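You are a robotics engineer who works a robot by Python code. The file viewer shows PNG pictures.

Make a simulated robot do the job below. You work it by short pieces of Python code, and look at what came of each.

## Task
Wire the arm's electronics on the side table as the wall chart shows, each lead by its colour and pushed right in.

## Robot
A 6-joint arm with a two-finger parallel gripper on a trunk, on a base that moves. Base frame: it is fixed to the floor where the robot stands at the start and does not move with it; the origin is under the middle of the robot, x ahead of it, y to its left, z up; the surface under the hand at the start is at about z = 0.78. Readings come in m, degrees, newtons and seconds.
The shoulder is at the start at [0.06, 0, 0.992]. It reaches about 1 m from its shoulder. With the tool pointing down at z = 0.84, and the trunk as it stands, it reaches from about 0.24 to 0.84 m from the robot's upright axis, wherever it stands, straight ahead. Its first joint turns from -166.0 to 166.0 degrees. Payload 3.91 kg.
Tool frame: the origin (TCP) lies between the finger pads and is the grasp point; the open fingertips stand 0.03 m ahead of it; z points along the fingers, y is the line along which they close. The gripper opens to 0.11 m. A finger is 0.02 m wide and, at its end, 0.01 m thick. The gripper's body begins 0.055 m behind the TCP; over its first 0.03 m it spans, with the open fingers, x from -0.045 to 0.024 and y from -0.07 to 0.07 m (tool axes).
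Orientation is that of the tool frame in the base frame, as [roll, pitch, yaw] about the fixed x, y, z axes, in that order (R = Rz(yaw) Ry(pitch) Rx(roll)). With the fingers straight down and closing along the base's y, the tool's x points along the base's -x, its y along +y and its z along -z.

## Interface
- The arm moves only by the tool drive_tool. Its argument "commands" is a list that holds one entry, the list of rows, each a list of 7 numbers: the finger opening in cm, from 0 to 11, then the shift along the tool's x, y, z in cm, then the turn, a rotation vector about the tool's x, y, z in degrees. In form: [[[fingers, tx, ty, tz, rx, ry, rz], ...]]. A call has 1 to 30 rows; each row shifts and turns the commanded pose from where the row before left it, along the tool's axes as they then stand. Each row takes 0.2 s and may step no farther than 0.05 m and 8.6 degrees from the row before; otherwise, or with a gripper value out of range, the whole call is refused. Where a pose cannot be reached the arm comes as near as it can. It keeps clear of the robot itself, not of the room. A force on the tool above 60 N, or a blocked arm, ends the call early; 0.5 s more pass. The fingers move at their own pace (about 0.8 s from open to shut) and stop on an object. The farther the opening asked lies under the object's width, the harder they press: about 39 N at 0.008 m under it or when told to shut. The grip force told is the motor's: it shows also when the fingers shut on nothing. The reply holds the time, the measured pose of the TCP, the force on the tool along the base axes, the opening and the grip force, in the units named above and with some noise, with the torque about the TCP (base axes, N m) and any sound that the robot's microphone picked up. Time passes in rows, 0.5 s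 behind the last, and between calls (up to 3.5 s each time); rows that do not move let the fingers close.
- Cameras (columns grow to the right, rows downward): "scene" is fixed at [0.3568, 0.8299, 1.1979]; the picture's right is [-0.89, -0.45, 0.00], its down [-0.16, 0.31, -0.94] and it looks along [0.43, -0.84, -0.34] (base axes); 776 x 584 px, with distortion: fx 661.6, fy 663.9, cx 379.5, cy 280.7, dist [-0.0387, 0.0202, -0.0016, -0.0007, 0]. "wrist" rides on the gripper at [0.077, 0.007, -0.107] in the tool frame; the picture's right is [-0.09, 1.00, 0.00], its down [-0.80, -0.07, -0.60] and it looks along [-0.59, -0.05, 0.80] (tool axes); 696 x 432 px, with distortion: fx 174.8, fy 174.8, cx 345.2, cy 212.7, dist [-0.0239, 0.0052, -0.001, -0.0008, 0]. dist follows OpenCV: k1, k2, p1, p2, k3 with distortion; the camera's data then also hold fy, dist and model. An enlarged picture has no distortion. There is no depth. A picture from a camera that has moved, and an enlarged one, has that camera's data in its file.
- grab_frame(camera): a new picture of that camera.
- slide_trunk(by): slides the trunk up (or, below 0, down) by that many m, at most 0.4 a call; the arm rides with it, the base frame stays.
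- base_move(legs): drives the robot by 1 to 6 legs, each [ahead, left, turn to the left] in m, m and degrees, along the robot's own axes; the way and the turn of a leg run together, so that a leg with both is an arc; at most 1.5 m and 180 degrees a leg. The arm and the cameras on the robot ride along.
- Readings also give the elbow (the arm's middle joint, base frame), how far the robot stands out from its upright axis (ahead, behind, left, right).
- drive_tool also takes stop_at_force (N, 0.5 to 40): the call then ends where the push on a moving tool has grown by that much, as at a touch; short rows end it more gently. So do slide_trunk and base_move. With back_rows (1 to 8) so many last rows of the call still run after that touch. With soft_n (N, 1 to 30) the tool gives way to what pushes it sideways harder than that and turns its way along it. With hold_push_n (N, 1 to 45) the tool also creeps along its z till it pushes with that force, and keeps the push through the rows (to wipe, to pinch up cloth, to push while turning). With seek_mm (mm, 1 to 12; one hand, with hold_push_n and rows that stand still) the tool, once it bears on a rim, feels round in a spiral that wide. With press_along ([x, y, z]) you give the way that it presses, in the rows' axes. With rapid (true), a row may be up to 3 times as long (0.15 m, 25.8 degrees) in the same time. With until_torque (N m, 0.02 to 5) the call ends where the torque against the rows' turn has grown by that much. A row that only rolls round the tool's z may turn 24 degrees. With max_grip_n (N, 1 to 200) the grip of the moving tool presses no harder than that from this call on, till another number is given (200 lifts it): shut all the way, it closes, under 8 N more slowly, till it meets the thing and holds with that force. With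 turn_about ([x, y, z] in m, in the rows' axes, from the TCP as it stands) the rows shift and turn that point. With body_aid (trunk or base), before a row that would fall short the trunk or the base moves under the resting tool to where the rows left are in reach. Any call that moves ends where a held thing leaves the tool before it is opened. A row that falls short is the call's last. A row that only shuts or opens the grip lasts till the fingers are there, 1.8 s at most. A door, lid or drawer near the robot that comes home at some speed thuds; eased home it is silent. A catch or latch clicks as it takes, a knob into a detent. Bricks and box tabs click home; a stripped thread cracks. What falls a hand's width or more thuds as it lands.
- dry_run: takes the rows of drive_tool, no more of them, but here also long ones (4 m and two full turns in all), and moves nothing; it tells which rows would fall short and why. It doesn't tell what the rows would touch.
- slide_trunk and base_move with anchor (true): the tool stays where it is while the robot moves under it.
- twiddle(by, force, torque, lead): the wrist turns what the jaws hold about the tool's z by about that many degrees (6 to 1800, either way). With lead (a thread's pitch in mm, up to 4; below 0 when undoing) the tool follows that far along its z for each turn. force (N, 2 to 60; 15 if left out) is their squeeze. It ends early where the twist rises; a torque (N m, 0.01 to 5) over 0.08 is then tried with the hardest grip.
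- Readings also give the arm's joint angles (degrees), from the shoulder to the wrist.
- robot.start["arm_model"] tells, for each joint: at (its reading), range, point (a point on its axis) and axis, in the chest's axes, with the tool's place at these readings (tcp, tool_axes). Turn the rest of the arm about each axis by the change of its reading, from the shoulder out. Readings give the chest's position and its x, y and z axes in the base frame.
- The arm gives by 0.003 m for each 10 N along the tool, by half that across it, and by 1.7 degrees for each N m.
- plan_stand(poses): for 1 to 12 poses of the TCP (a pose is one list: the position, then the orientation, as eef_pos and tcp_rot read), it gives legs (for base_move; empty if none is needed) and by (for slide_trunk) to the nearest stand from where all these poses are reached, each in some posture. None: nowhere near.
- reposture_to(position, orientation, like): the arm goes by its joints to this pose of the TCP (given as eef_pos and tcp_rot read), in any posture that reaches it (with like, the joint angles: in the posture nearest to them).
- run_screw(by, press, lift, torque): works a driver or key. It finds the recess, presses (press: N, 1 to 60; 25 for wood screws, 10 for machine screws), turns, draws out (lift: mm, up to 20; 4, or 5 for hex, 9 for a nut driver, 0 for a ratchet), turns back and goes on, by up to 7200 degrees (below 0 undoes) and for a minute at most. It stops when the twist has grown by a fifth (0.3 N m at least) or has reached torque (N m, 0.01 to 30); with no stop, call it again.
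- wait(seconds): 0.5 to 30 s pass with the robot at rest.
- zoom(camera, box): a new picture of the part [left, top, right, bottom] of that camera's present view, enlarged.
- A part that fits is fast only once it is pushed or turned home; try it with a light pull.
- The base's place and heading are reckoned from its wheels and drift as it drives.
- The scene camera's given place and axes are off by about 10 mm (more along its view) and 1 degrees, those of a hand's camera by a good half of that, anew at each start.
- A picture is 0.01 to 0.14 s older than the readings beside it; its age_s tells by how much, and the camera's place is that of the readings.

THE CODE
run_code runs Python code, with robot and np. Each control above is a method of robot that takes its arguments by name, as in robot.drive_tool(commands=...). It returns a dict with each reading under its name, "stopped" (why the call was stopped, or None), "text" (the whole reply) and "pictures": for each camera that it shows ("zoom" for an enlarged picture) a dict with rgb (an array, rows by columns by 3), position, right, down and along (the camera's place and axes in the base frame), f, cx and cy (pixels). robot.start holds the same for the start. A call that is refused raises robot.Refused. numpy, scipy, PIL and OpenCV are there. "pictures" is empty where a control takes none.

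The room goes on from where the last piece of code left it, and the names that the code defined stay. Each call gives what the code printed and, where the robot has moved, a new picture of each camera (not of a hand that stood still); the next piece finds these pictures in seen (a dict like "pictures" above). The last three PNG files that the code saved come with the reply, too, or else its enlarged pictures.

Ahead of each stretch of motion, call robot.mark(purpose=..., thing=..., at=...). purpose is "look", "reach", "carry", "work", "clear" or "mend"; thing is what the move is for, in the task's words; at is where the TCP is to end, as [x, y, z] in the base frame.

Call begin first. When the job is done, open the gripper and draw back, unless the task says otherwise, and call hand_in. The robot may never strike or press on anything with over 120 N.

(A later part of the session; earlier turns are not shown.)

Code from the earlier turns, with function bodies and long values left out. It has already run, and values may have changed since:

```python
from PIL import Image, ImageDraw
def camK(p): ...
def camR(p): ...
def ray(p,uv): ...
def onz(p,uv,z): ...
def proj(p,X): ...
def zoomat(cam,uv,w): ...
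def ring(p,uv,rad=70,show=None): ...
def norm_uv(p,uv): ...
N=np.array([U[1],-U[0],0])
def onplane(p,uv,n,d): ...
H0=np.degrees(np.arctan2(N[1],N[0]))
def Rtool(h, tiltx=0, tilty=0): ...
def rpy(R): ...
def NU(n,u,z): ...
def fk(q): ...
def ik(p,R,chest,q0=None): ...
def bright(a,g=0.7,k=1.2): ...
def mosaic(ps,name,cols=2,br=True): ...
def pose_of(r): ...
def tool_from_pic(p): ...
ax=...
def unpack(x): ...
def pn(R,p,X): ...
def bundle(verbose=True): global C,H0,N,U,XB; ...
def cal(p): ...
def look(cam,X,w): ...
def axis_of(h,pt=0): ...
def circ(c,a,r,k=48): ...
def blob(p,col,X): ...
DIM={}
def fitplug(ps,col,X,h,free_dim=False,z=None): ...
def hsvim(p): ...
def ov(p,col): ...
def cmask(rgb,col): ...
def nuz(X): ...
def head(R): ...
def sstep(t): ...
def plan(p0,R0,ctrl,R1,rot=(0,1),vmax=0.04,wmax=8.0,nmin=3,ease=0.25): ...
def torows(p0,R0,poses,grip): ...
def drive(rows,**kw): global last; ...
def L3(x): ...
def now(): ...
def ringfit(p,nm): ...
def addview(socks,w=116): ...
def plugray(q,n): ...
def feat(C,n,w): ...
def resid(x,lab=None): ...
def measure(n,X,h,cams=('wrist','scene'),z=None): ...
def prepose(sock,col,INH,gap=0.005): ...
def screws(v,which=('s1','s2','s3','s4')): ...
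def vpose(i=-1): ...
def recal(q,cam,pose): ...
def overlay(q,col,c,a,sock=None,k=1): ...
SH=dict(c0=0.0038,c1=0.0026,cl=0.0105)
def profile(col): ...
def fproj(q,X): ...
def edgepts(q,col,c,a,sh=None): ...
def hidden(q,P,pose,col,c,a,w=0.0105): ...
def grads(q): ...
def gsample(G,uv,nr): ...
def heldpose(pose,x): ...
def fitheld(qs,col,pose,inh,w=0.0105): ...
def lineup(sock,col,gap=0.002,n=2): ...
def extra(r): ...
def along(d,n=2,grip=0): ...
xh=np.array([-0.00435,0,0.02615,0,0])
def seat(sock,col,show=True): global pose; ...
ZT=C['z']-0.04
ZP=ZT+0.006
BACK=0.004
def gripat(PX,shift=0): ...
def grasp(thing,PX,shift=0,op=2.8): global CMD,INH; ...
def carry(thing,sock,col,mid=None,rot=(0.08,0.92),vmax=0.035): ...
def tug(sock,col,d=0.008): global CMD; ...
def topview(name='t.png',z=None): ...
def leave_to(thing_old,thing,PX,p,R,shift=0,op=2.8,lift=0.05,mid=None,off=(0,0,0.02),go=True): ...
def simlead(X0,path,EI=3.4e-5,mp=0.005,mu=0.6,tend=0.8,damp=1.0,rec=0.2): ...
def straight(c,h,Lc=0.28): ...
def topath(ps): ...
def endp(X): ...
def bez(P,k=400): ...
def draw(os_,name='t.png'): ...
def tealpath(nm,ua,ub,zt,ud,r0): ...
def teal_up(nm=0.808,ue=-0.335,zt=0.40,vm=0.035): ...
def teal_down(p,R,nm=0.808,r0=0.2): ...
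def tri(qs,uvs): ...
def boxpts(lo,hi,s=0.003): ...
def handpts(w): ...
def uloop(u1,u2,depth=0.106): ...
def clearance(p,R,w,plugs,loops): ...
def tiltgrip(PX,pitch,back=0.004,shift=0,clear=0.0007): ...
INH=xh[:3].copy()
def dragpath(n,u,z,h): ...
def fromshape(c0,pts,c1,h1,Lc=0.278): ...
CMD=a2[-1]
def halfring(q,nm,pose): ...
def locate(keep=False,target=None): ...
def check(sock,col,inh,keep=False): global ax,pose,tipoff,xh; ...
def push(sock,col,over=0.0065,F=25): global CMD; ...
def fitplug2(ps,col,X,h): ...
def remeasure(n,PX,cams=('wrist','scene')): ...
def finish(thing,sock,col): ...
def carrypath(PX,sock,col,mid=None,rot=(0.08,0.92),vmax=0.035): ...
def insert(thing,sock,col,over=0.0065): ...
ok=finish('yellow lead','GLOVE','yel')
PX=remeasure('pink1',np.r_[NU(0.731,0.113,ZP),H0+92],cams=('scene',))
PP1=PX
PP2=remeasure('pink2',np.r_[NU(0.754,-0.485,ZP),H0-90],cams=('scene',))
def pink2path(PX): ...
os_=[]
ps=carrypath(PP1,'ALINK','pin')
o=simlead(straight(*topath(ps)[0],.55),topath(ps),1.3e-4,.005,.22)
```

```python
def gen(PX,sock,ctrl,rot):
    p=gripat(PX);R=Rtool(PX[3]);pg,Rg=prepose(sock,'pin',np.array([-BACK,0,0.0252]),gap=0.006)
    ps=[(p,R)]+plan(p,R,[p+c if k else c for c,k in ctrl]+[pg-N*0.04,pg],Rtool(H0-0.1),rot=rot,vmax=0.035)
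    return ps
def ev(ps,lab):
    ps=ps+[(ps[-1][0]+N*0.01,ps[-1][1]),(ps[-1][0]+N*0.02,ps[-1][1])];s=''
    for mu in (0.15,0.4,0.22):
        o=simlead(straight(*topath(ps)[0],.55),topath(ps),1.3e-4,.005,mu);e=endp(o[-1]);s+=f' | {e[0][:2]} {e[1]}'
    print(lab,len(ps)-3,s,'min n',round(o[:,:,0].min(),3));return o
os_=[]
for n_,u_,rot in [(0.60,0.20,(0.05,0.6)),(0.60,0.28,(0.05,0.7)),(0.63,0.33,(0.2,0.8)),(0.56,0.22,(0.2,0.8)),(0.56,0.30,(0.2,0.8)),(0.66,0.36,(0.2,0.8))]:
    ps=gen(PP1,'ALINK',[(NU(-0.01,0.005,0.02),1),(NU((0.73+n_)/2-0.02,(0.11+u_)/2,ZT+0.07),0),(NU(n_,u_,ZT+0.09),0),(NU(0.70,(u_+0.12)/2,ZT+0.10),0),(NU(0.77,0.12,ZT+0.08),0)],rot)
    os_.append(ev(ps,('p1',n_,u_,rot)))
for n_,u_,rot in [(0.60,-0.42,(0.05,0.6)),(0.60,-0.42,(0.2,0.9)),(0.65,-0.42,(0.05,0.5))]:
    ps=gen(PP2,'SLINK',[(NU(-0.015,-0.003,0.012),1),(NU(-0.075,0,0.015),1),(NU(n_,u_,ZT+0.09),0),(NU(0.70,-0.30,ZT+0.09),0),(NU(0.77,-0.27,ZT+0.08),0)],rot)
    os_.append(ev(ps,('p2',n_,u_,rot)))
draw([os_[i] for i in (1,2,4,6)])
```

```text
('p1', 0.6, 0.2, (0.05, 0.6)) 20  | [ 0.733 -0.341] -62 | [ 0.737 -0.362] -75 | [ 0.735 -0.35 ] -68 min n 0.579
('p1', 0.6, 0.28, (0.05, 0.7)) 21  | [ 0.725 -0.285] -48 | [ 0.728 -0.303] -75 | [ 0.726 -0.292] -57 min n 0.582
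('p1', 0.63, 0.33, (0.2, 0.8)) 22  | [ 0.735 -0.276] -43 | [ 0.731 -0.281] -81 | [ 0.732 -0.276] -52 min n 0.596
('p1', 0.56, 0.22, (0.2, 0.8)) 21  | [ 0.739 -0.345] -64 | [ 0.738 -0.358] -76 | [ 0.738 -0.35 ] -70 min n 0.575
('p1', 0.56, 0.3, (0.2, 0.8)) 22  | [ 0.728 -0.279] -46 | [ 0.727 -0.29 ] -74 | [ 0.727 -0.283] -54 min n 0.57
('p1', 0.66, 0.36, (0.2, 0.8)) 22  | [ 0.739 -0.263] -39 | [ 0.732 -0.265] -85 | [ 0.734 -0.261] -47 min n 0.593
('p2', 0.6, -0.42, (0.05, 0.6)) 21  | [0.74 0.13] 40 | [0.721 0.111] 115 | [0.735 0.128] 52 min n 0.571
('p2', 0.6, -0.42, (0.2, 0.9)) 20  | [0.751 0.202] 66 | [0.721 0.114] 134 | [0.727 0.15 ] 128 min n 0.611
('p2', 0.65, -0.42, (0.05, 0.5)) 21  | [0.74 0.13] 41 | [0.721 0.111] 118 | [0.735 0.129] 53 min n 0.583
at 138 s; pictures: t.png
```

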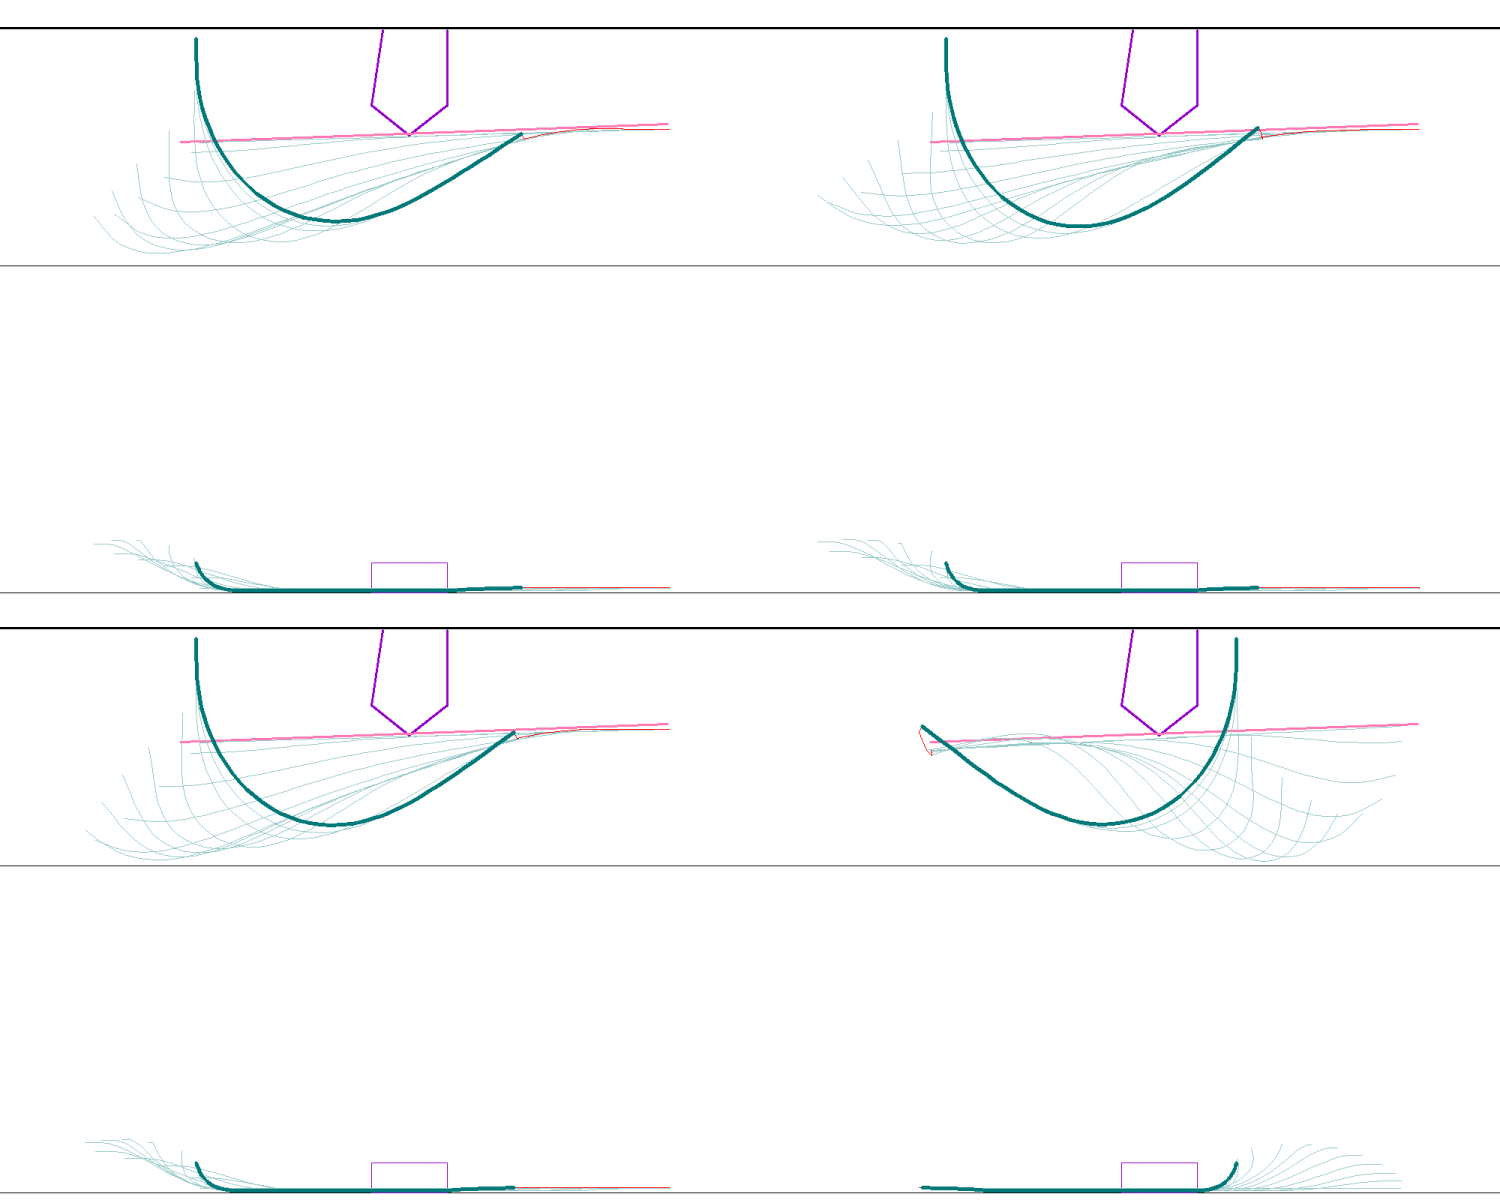

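```python
PX=PP1
r=leave_to('yellow lead','pink lead',PX,*CMD,op=2.8)
pose=locate();print(nuz(pose[0]));PX=remeasure('pink1',PX)
n_,u_,rot=0.615,0.272,(0.05,0.72)
ctrlP=[(NU(-0.01,0.005,0.02),1),(NU((0.73+n_)/2-0.02,(0.11+u_)/2,ZT+0.07),0),(NU(n_,u_,ZT+0.09),0),(NU(0.70,(u_+0.12)/2,ZT+0.10),0),(NU(0.77,0.12,ZT+0.08),0)]
psK=gen(PX,'ALINK',ctrlP,rot);o=ev(psK,'chosen')
```

```text
t 139.4 rows 1 nuz [0.8631 0.1748 0.8452] h 0.38 tilt [ 0.2 -1.2] Fnuz [ 0.8 -0.3 -0.7] w 0.028 0.0 stop None
t 143.1 rows 16 nuz [0.7282 0.1103 0.8294] h 91.68 tilt [-0.2 -0.2] Fnuz [ 0.2 -0.4  0.8] w 0.028 0.0 stop None
    wrist_torque: [0.0, -0.04, -0.01]
aim [0.73   0.11   0.8305]
locate 1 False cost 1.0 corr mm [ 0.3 -0.9 -0.3] | [0.7298 0.1102 0.8295]
pink1 [0.7298 0.1147 0.7858] h 91.3 pitch -1.2 err 0.09
chosen 20  | [ 0.726 -0.296] -51 | [ 0.728 -0.311] -78 | [ 0.727 -0.302] -60 min n 0.593
at 143 s; pictures: scene, wrist, p.png
```

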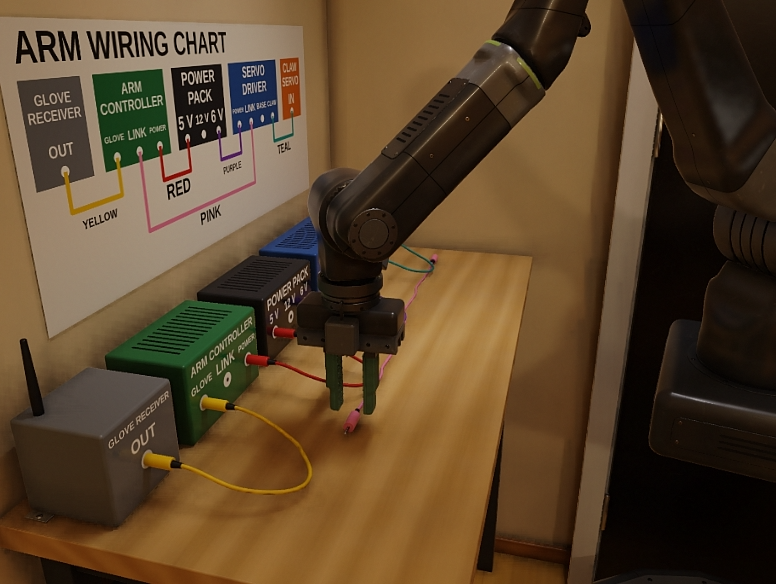

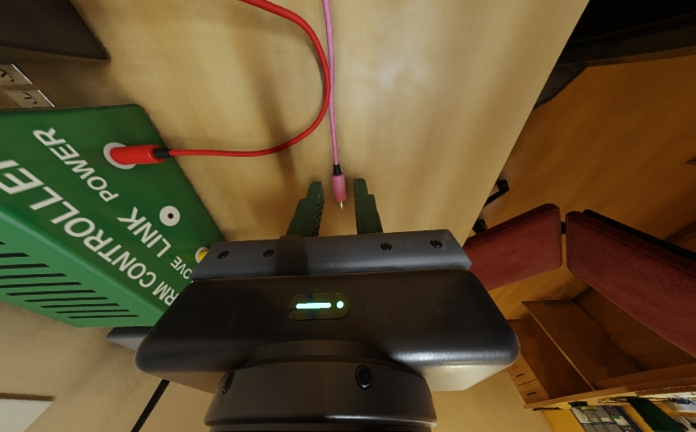

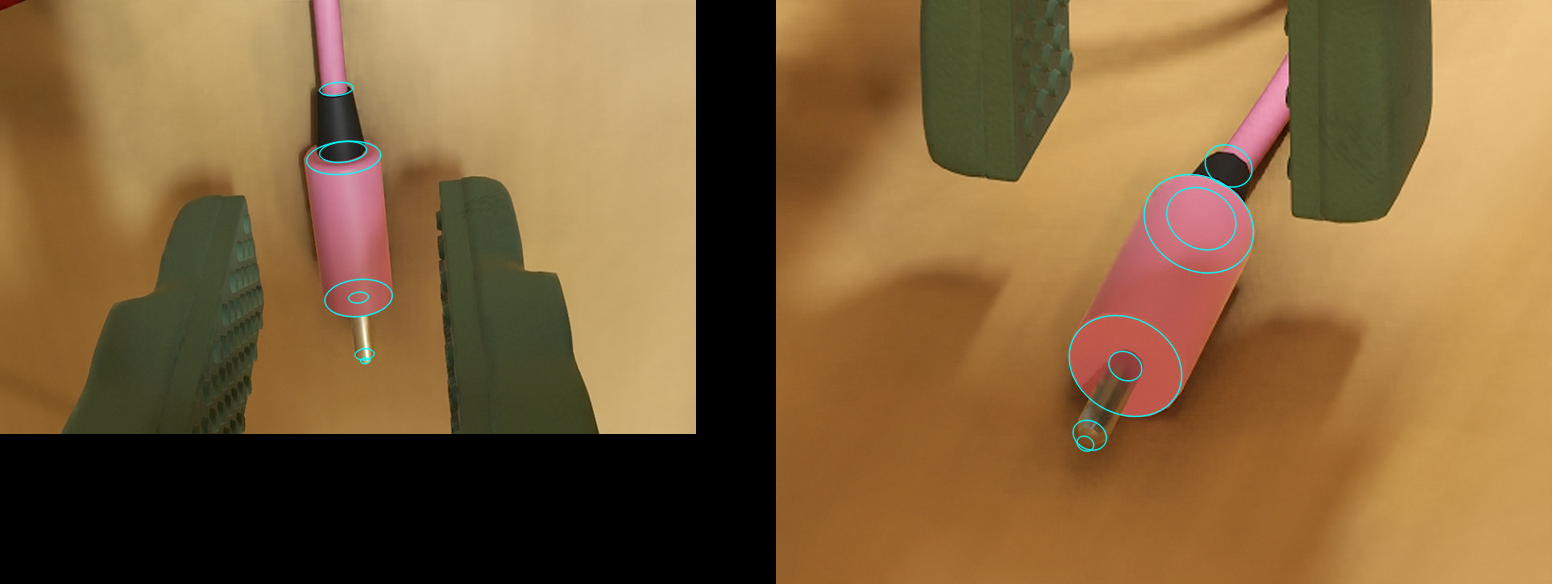

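```python
grasp('pink lead',PX)
rows=torows(*CMD,psK[1:],0);d=robot.dry_run(commands=[rows])['text'];assert d.startswith('every row'),d
robot.mark(purpose='carry',thing='pink lead',at=L3(psK[-1][0]));r=drive(rows);extra(r);check('ALINK','pin',INH);topview()
```

```text
t 144.9 rows 5 nuz [0.7284 0.1106 0.8126] h 91.68 tilt [0.3 0.3] Fnuz [-0.1  0.8 -0.4] w 0.0108 39.2 stop None
    wrist_torque: [0.0, -0.02, 0.02]
t 149.3 rows 20 nuz [0.845  0.119  0.8446] h 0.28 tilt [ 0.4 -0.4] Fnuz [-0.1  0.5 -0.9] w 0.0108 38.7 stop None
    wrist_torque: [-0.02, -0.03, 0.01]
locate 2 True cost 4.3 corr mm [-0.4 -1.5 -1.1] | in hand mm [-4.98  0.06 24.88] pitch,yaw [0.31 0.32] pts [39, 33] rms px 0.86
tip-socket [-5.7 -0.  -0. ] axis deg (u,z) [0.46 0.72] shoulder gap mm 19.66
at 149 s; pictures: scene, wrist, m.png, t.png
```

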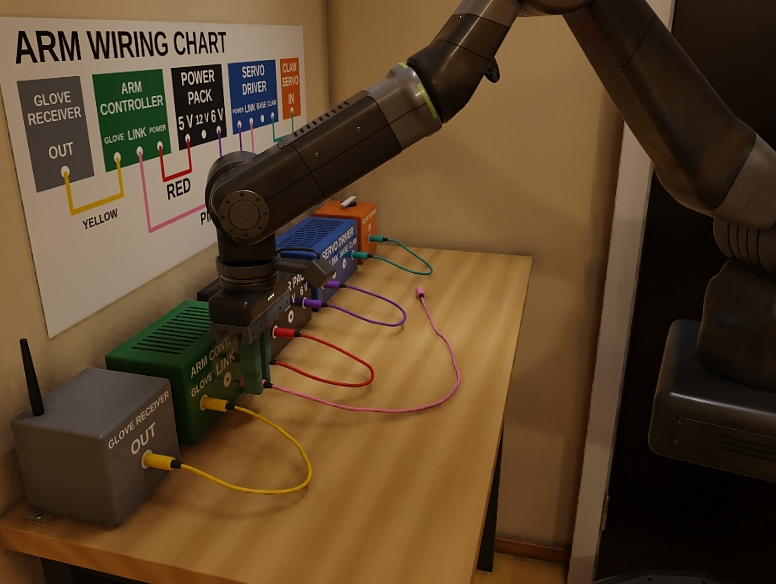

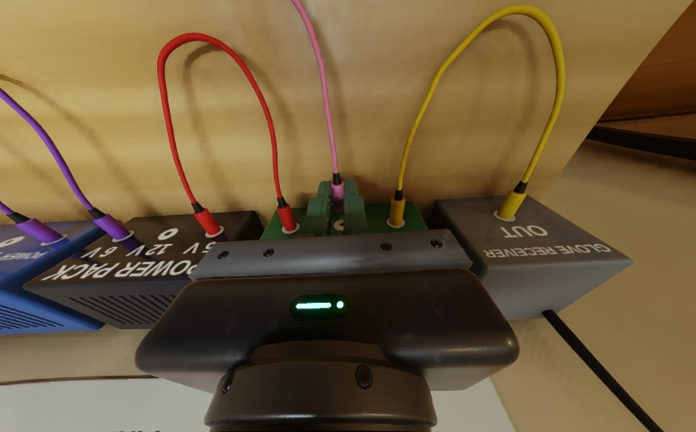

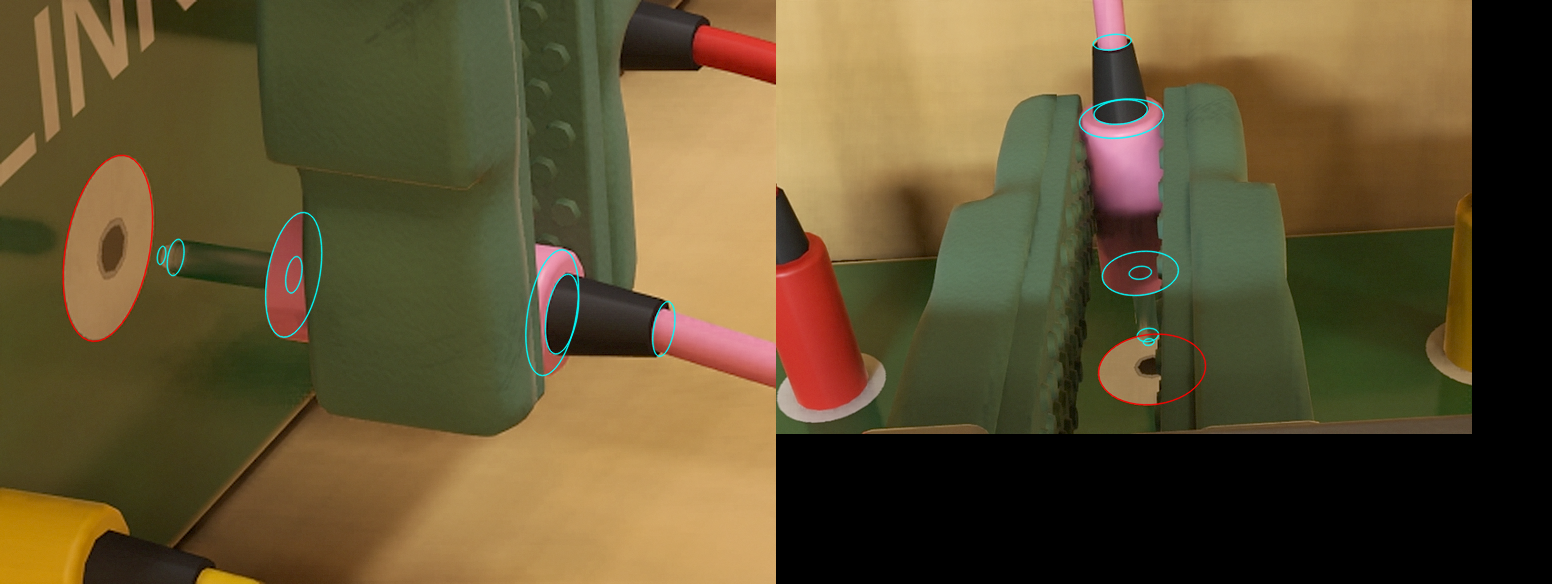

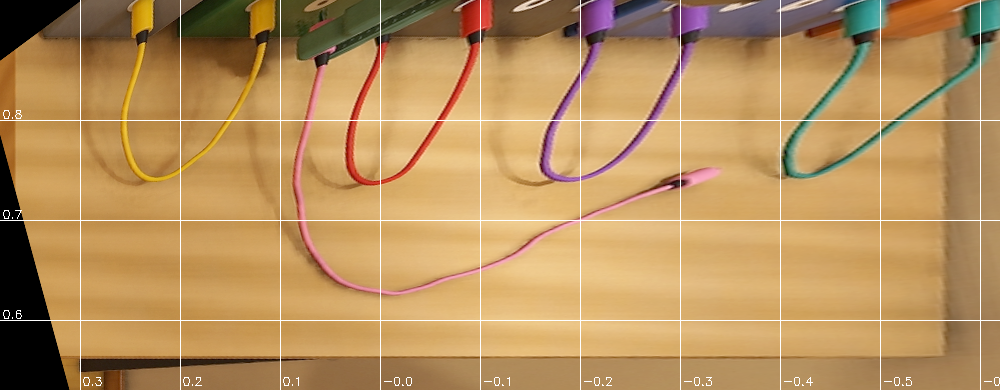

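```python
ok=finish('pink lead','ALINK','pin');print(ok)
PX=remeasure('pink2',np.r_[NU(0.74,-0.305,ZP),H0-70],cams=('scene',))
```

```text
t 151.4 rows 9 nuz [0.8638 0.1194 0.8447] h 0.08 tilt [0.4 0.6] Fnuz [-16.   -1.4   2. ] w 0.0108 38.8 stop None
    wrist_torque: [-0.08, 0.32, -0.06] ; heard: snap
locate 1 False cost 0.6 corr mm [ 0.5 -0.1  0.5] | shoulder-socket mm [ 0.3 -0.  -0.3]
t 152.1 rows 2 nuz [0.8633 0.1193 0.8442] h 0.18 tilt [ 0.2 -0.5] Fnuz [ 7.7  0.1 -4.1] w 0.0108 39.4 stop None
    wrist_torque: [0.02, -0.07, -0.01]
locate 1 False cost 1.6 corr mm [ 0.2 -0.6  1. ] | shoulder-socket mm [-0.8  1.4  0.4]
True
pink2 [ 0.7398 -0.3031  0.7853] h -70.3 pitch 0.0 err 0.36
at 152 s; pictures: scene, wrist, m.png, p.png
```

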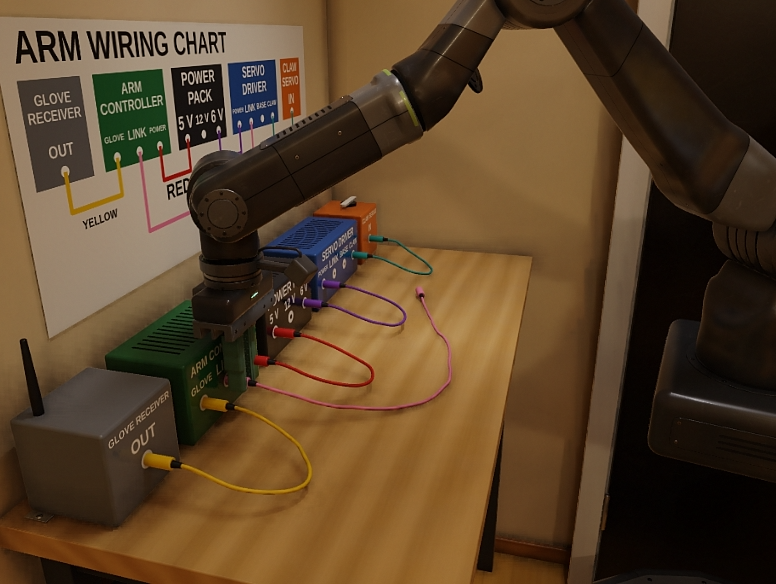

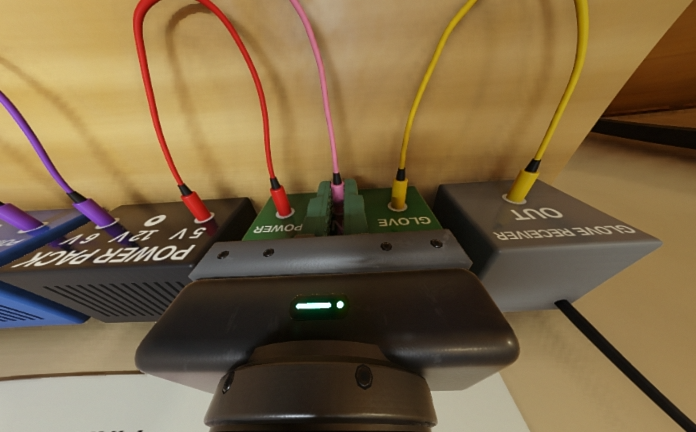

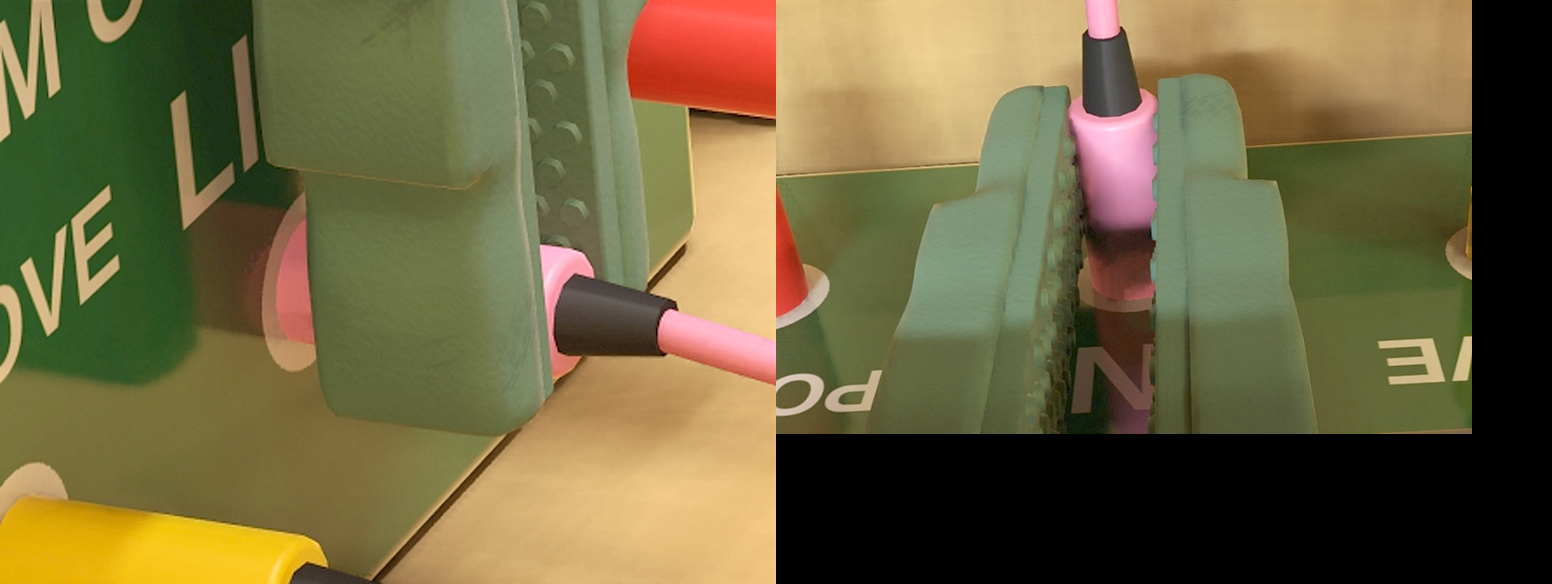

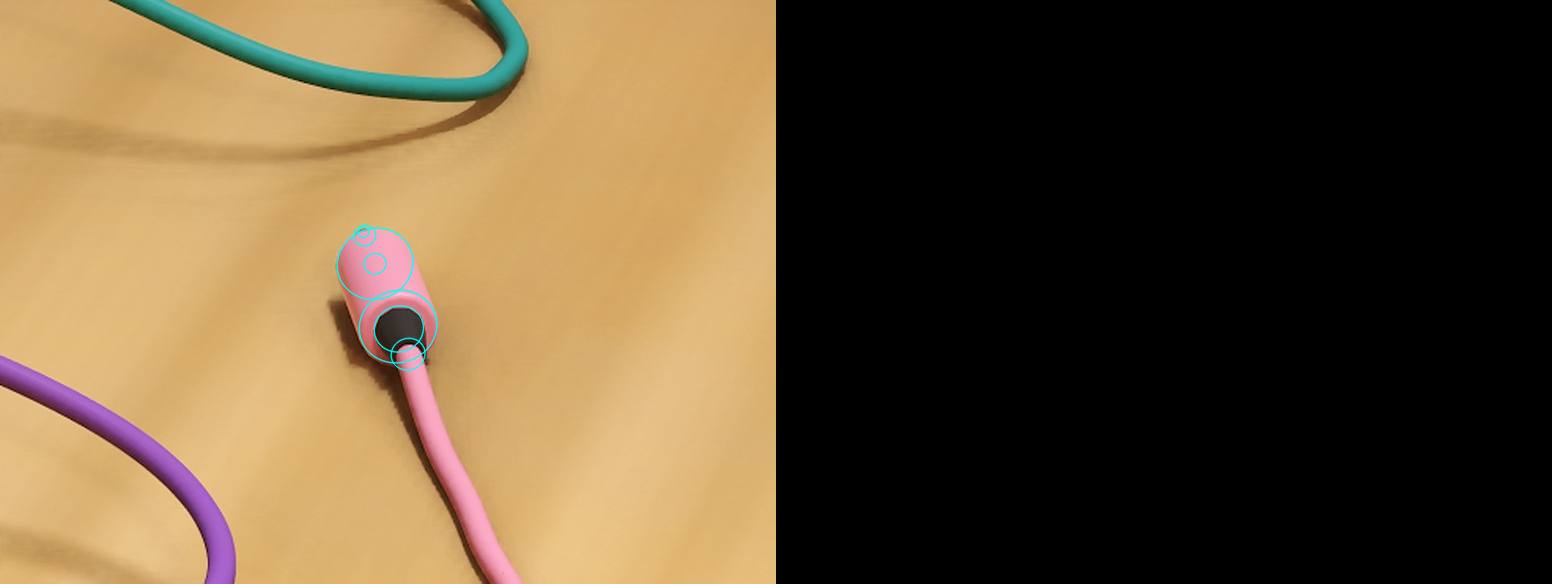

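```python
def depth(sock,col,held=False):
    """how far the plug stands out of its socket, from the scene picture alone"""
    c0=C['sock'][sock]-N*0.014;ws=50*0.98/((c0-C['sp'])@C['sR'].as_matrix()[:,2]);q=look('scene',c0,ws);G=grads(q)
    w=q['position']-c0;e1=np.cross(N,w);e1/=np.linalg.norm(e1);e2=np.cross(e1,N);t=np.linspace(-1.0,1.0,15);D=np.outer(np.cos(t),e2)+np.outer(np.sin(t),e1)
    ds=np.arange(-0.0012,0.003,0.00005);out=[]
    for s,rr in [(0.014,0.006),(-0.014,SH['c0'])]:
        P=c0+N*s+D*rr;uv=np.stack([fproj(q,P-N*d) for d in ds],1);nr=uv[:,-1]-uv[:,0];nr/=np.linalg.norm(nr,axis=1)[:,None]
        out.append(round(ds[gsample(G,uv,nr).mean(0).argmax()]*1e3,2))
    print(sock,col,'stands out mm (shoulder, tail)',out);return overlay(q,col,c0,N,sock)
mosaic([depth('ALINK','pin'),depth('GLOVE','yel'),depth('V6','pur'),dict(rgb=bright(look('wrist',C['sock']['ALINK']-N*0.01,90)['rgb'],.6,1.3))],'m.png',br=False)
```

```text
ALINK pin stands out mm (shoulder, tail) [np.float64(0.05), np.float64(0.15)]
GLOVE yel stands out mm (shoulder, tail) [np.float64(0.1), np.float64(0.15)]
V6 pur stands out mm (shoulder, tail) [np.float64(-1.2), np.float64(0.1)]
at 152 s; pictures: m.png
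```

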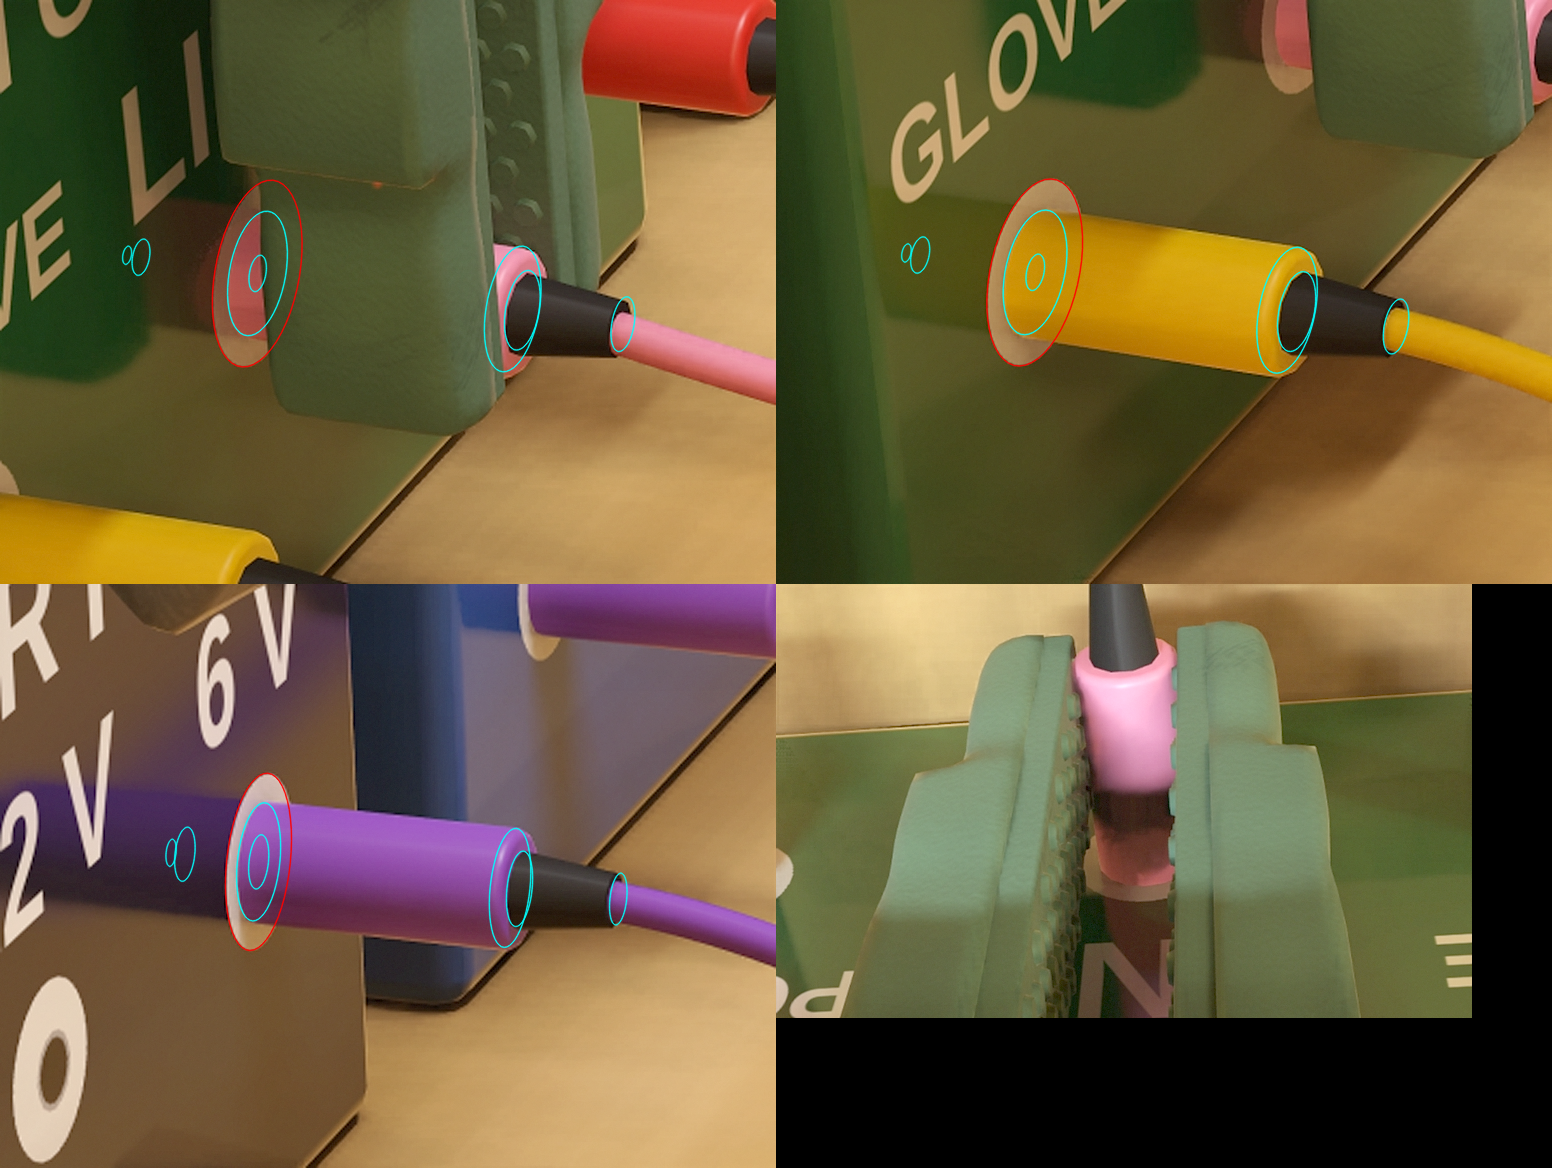

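```python
r=leave_to('pink lead','pink lead',PX,*CMD,op=2.8)
pose=locate();print(nuz(pose[0]));PX=remeasure('pink2',PX)
```

```text
t 153.8 rows 1 nuz [0.8637 0.119  0.844 ] h 0.18 tilt [ 0.3 -0.5] Fnuz [0.  0.6 0.1] w 0.0278 0.1 stop None
t 158.3 rows 17 nuz [ 0.7375 -0.2971  0.8323] h -70.42 tilt [-0.   0.2] Fnuz [-0.3  0.4  0.1] w 0.0278 0.0 stop None
    wrist_torque: [0.0, 0.01, 0.0]
aim [ 0.7385 -0.2993  0.8305]
locate 1 False cost 0.5 corr mm [-0.3 -0.6 -0.2] | [ 0.736  -0.2979  0.832 ]
pink2 [ 0.7394 -0.3021  0.7856] h -69.3 pitch -0.2 err 0.36
at 158 s; pictures: scene, wrist, p.png
```

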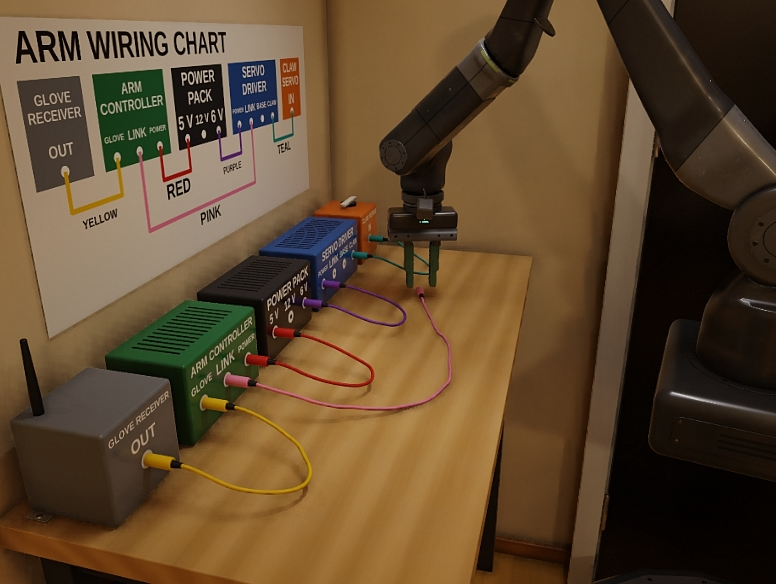

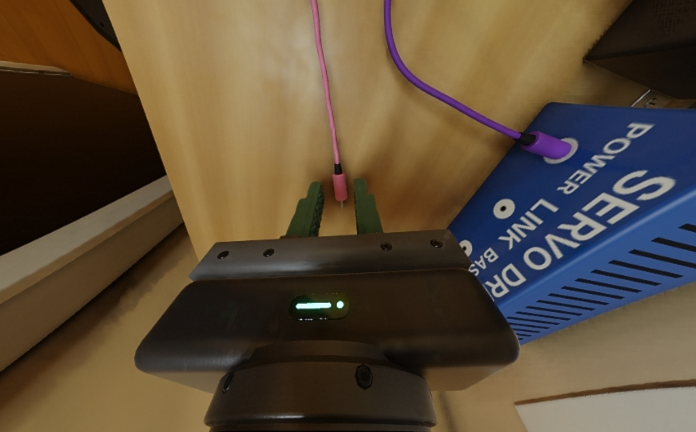

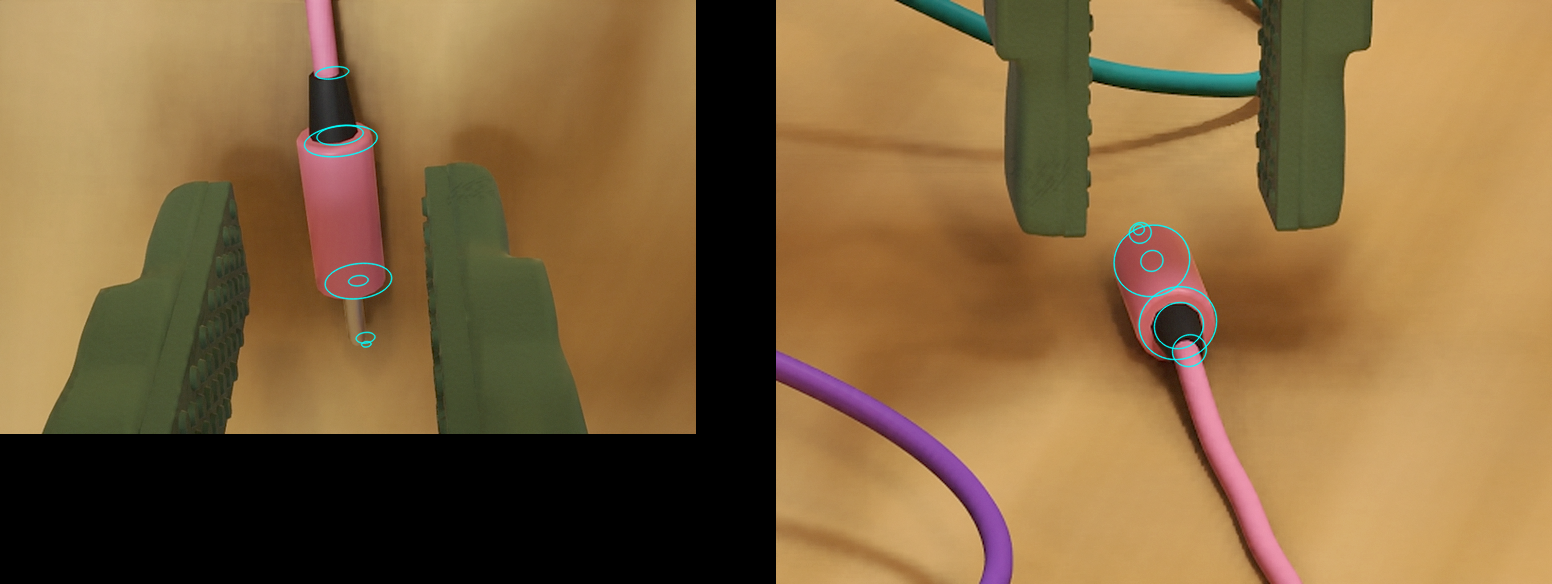

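```python
pose=(pose[0]+N*0.001,pose[1]);PX[3]=H0-70.2
grasp('pink lead',PX);carry('pink lead','SLINK','pin');topview()
```

```text
t 160.2 rows 5 nuz [ 0.7383 -0.299   0.8109] h -69.92 tilt [ 0.1 -0.1] Fnuz [ 0.3 -0.4 -0.2] w 0.011 39.6 stop None
    wrist_torque: [-0.04, -0.02, 0.03]
t 163.1 rows 13 nuz [ 0.8462 -0.2683  0.8459] h -0.42 tilt [0.2 0.2] Fnuz [ 0.4  0.  -0.9] w 0.011 39.0 stop None
    wrist_torque: [0.02, 0.0, -0.02]
locate 3 True cost 3.2 corr mm [-0.9  0.3  1.3] | in hand mm [-3.15  0.13 25.08] pitch,yaw [-0.75 -0.16] pts [46, 24] rms px 0.98
tip-socket [-6.5  0.   0.6] axis deg (u,z) [-0.56 -0.88] shoulder gap mm 20.45
at 163 s; pictures: scene, wrist, m.png, t.png
```

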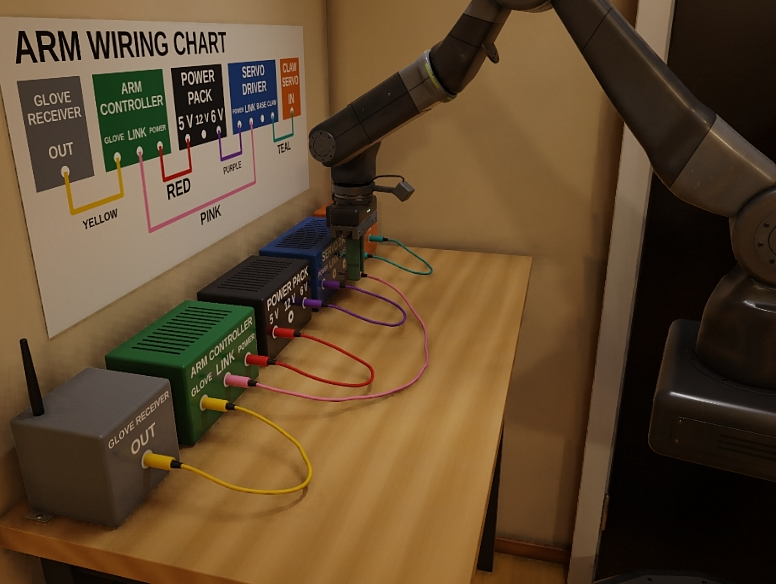

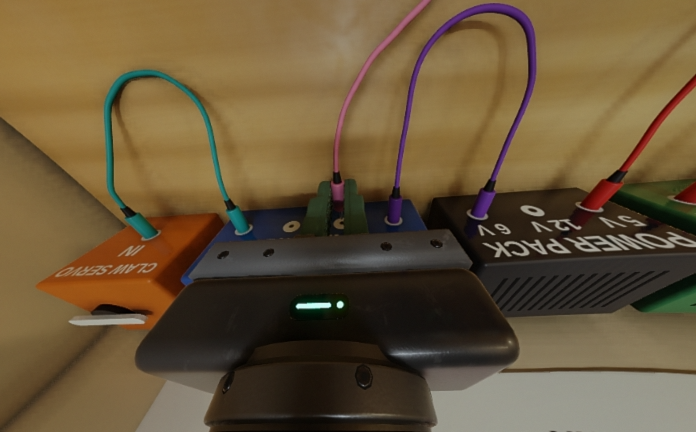

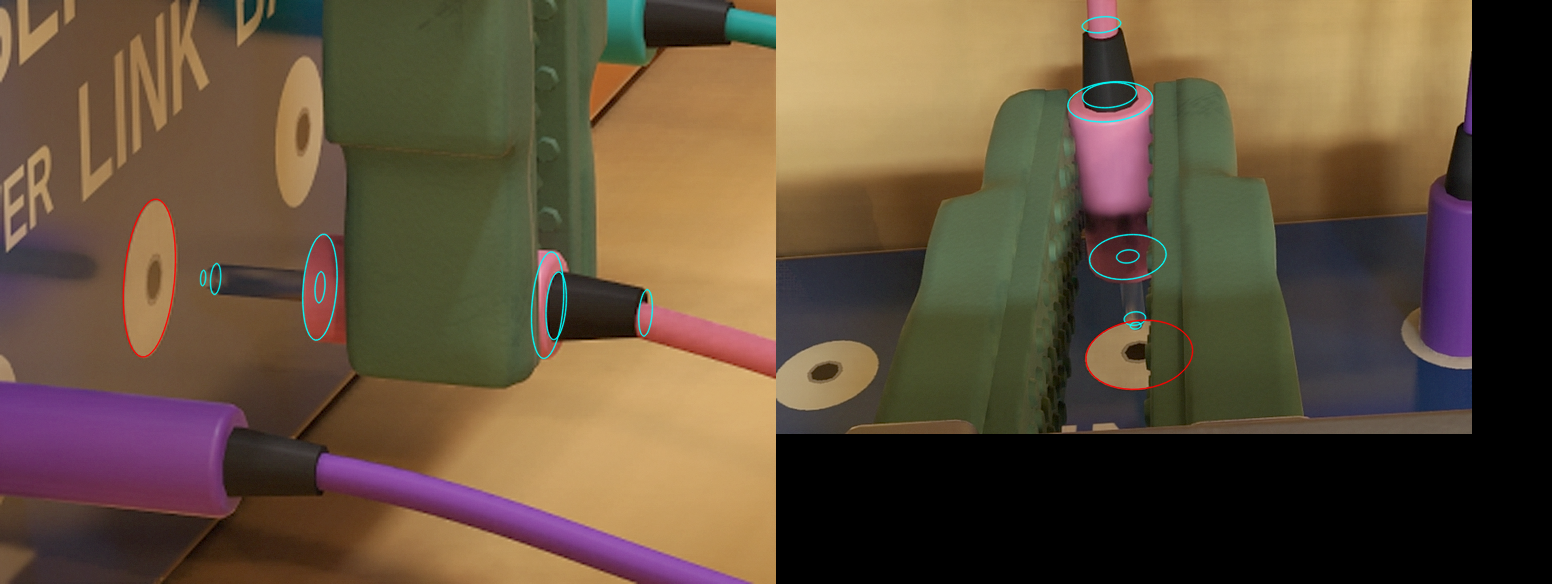

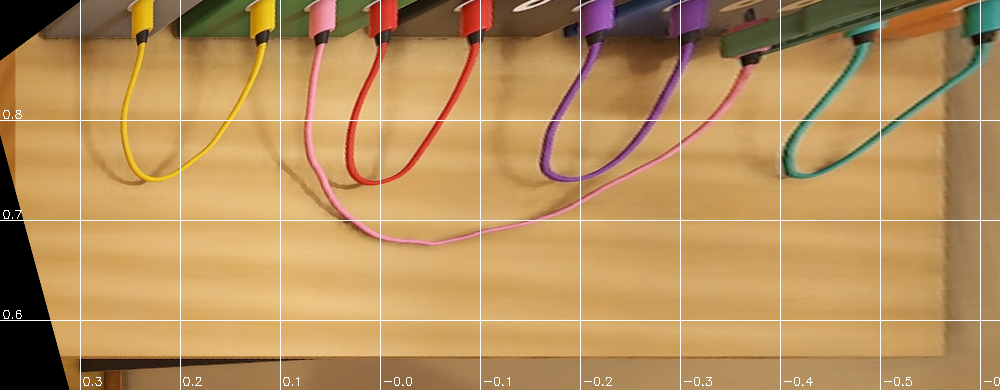

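```python
rows,p1=lineup('SLINK','pin',gap=0.0028)
robot.mark(purpose='work',thing='pink lead',at=L3(p1+N*0.0168))
r=drive(rows);check('SLINK','pin',xh)
if np.linalg.norm(tipoff-N*(tipoff@N))<0.0016:
    r=push('SLINK','pin');g=seat('SLINK','pin')
    if g<0.0008 and 'snap' in r['text'] and r['stopped'] is None: tug('SLINK','pin',0.0085)
Image.fromarray(depth('SLINK','pin')['rgb']).save('s.png')
```

```text
t 164.0 rows 2 nuz [ 0.8494 -0.2692  0.8437] h 0.08 tilt [ 0.4 -0.7] Fnuz [ 0.2 -0.  -0.4] w 0.011 39.0 stop None
locate 3 True cost 2.2 corr mm [0.7 1.  0.8] | in hand mm [-3.76  0.11 25.69] pitch,yaw [-0.72 -0.2 ] pts [39, 30] rms px 1.28
tip-socket [-1.6  0.7 -0.7] axis deg (u,z) [-0.15  0.08] shoulder gap mm 15.59
t 166.0 rows 9 nuz [ 0.8666 -0.2683  0.845 ] h 0.18 tilt [0.2 0.1] Fnuz [-18.6   2.4   3. ] w 0.011 38.9 stop None
    wrist_torque: [-0.01, 0.22, 0.03] ; heard: snap
locate 2 False cost 2.4 corr mm [ 1.1 -0.4 -0.1] | shoulder-socket mm [-0.2  0.  -0.1]
t 166.8 rows 2 nuz [ 0.8661 -0.2684  0.8446] h 0.28 tilt [ 0.2 -0.7] Fnuz [1.8 2.7 1.1] w 0.011 39.0 stop None
    wrist_torque: [0.07, 0.02, 0.04]
locate 2 False cost 0.8 corr mm [0.8 0.3 0.3] | shoulder-socket mm [-0.2 -0.  -0.2]
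SLINK pin stands out mm (shoulder, tail) [np.float64(-1.05), np.float64(-0.0)]
at 167 s; pictures: scene, wrist, m.png, s.png
```

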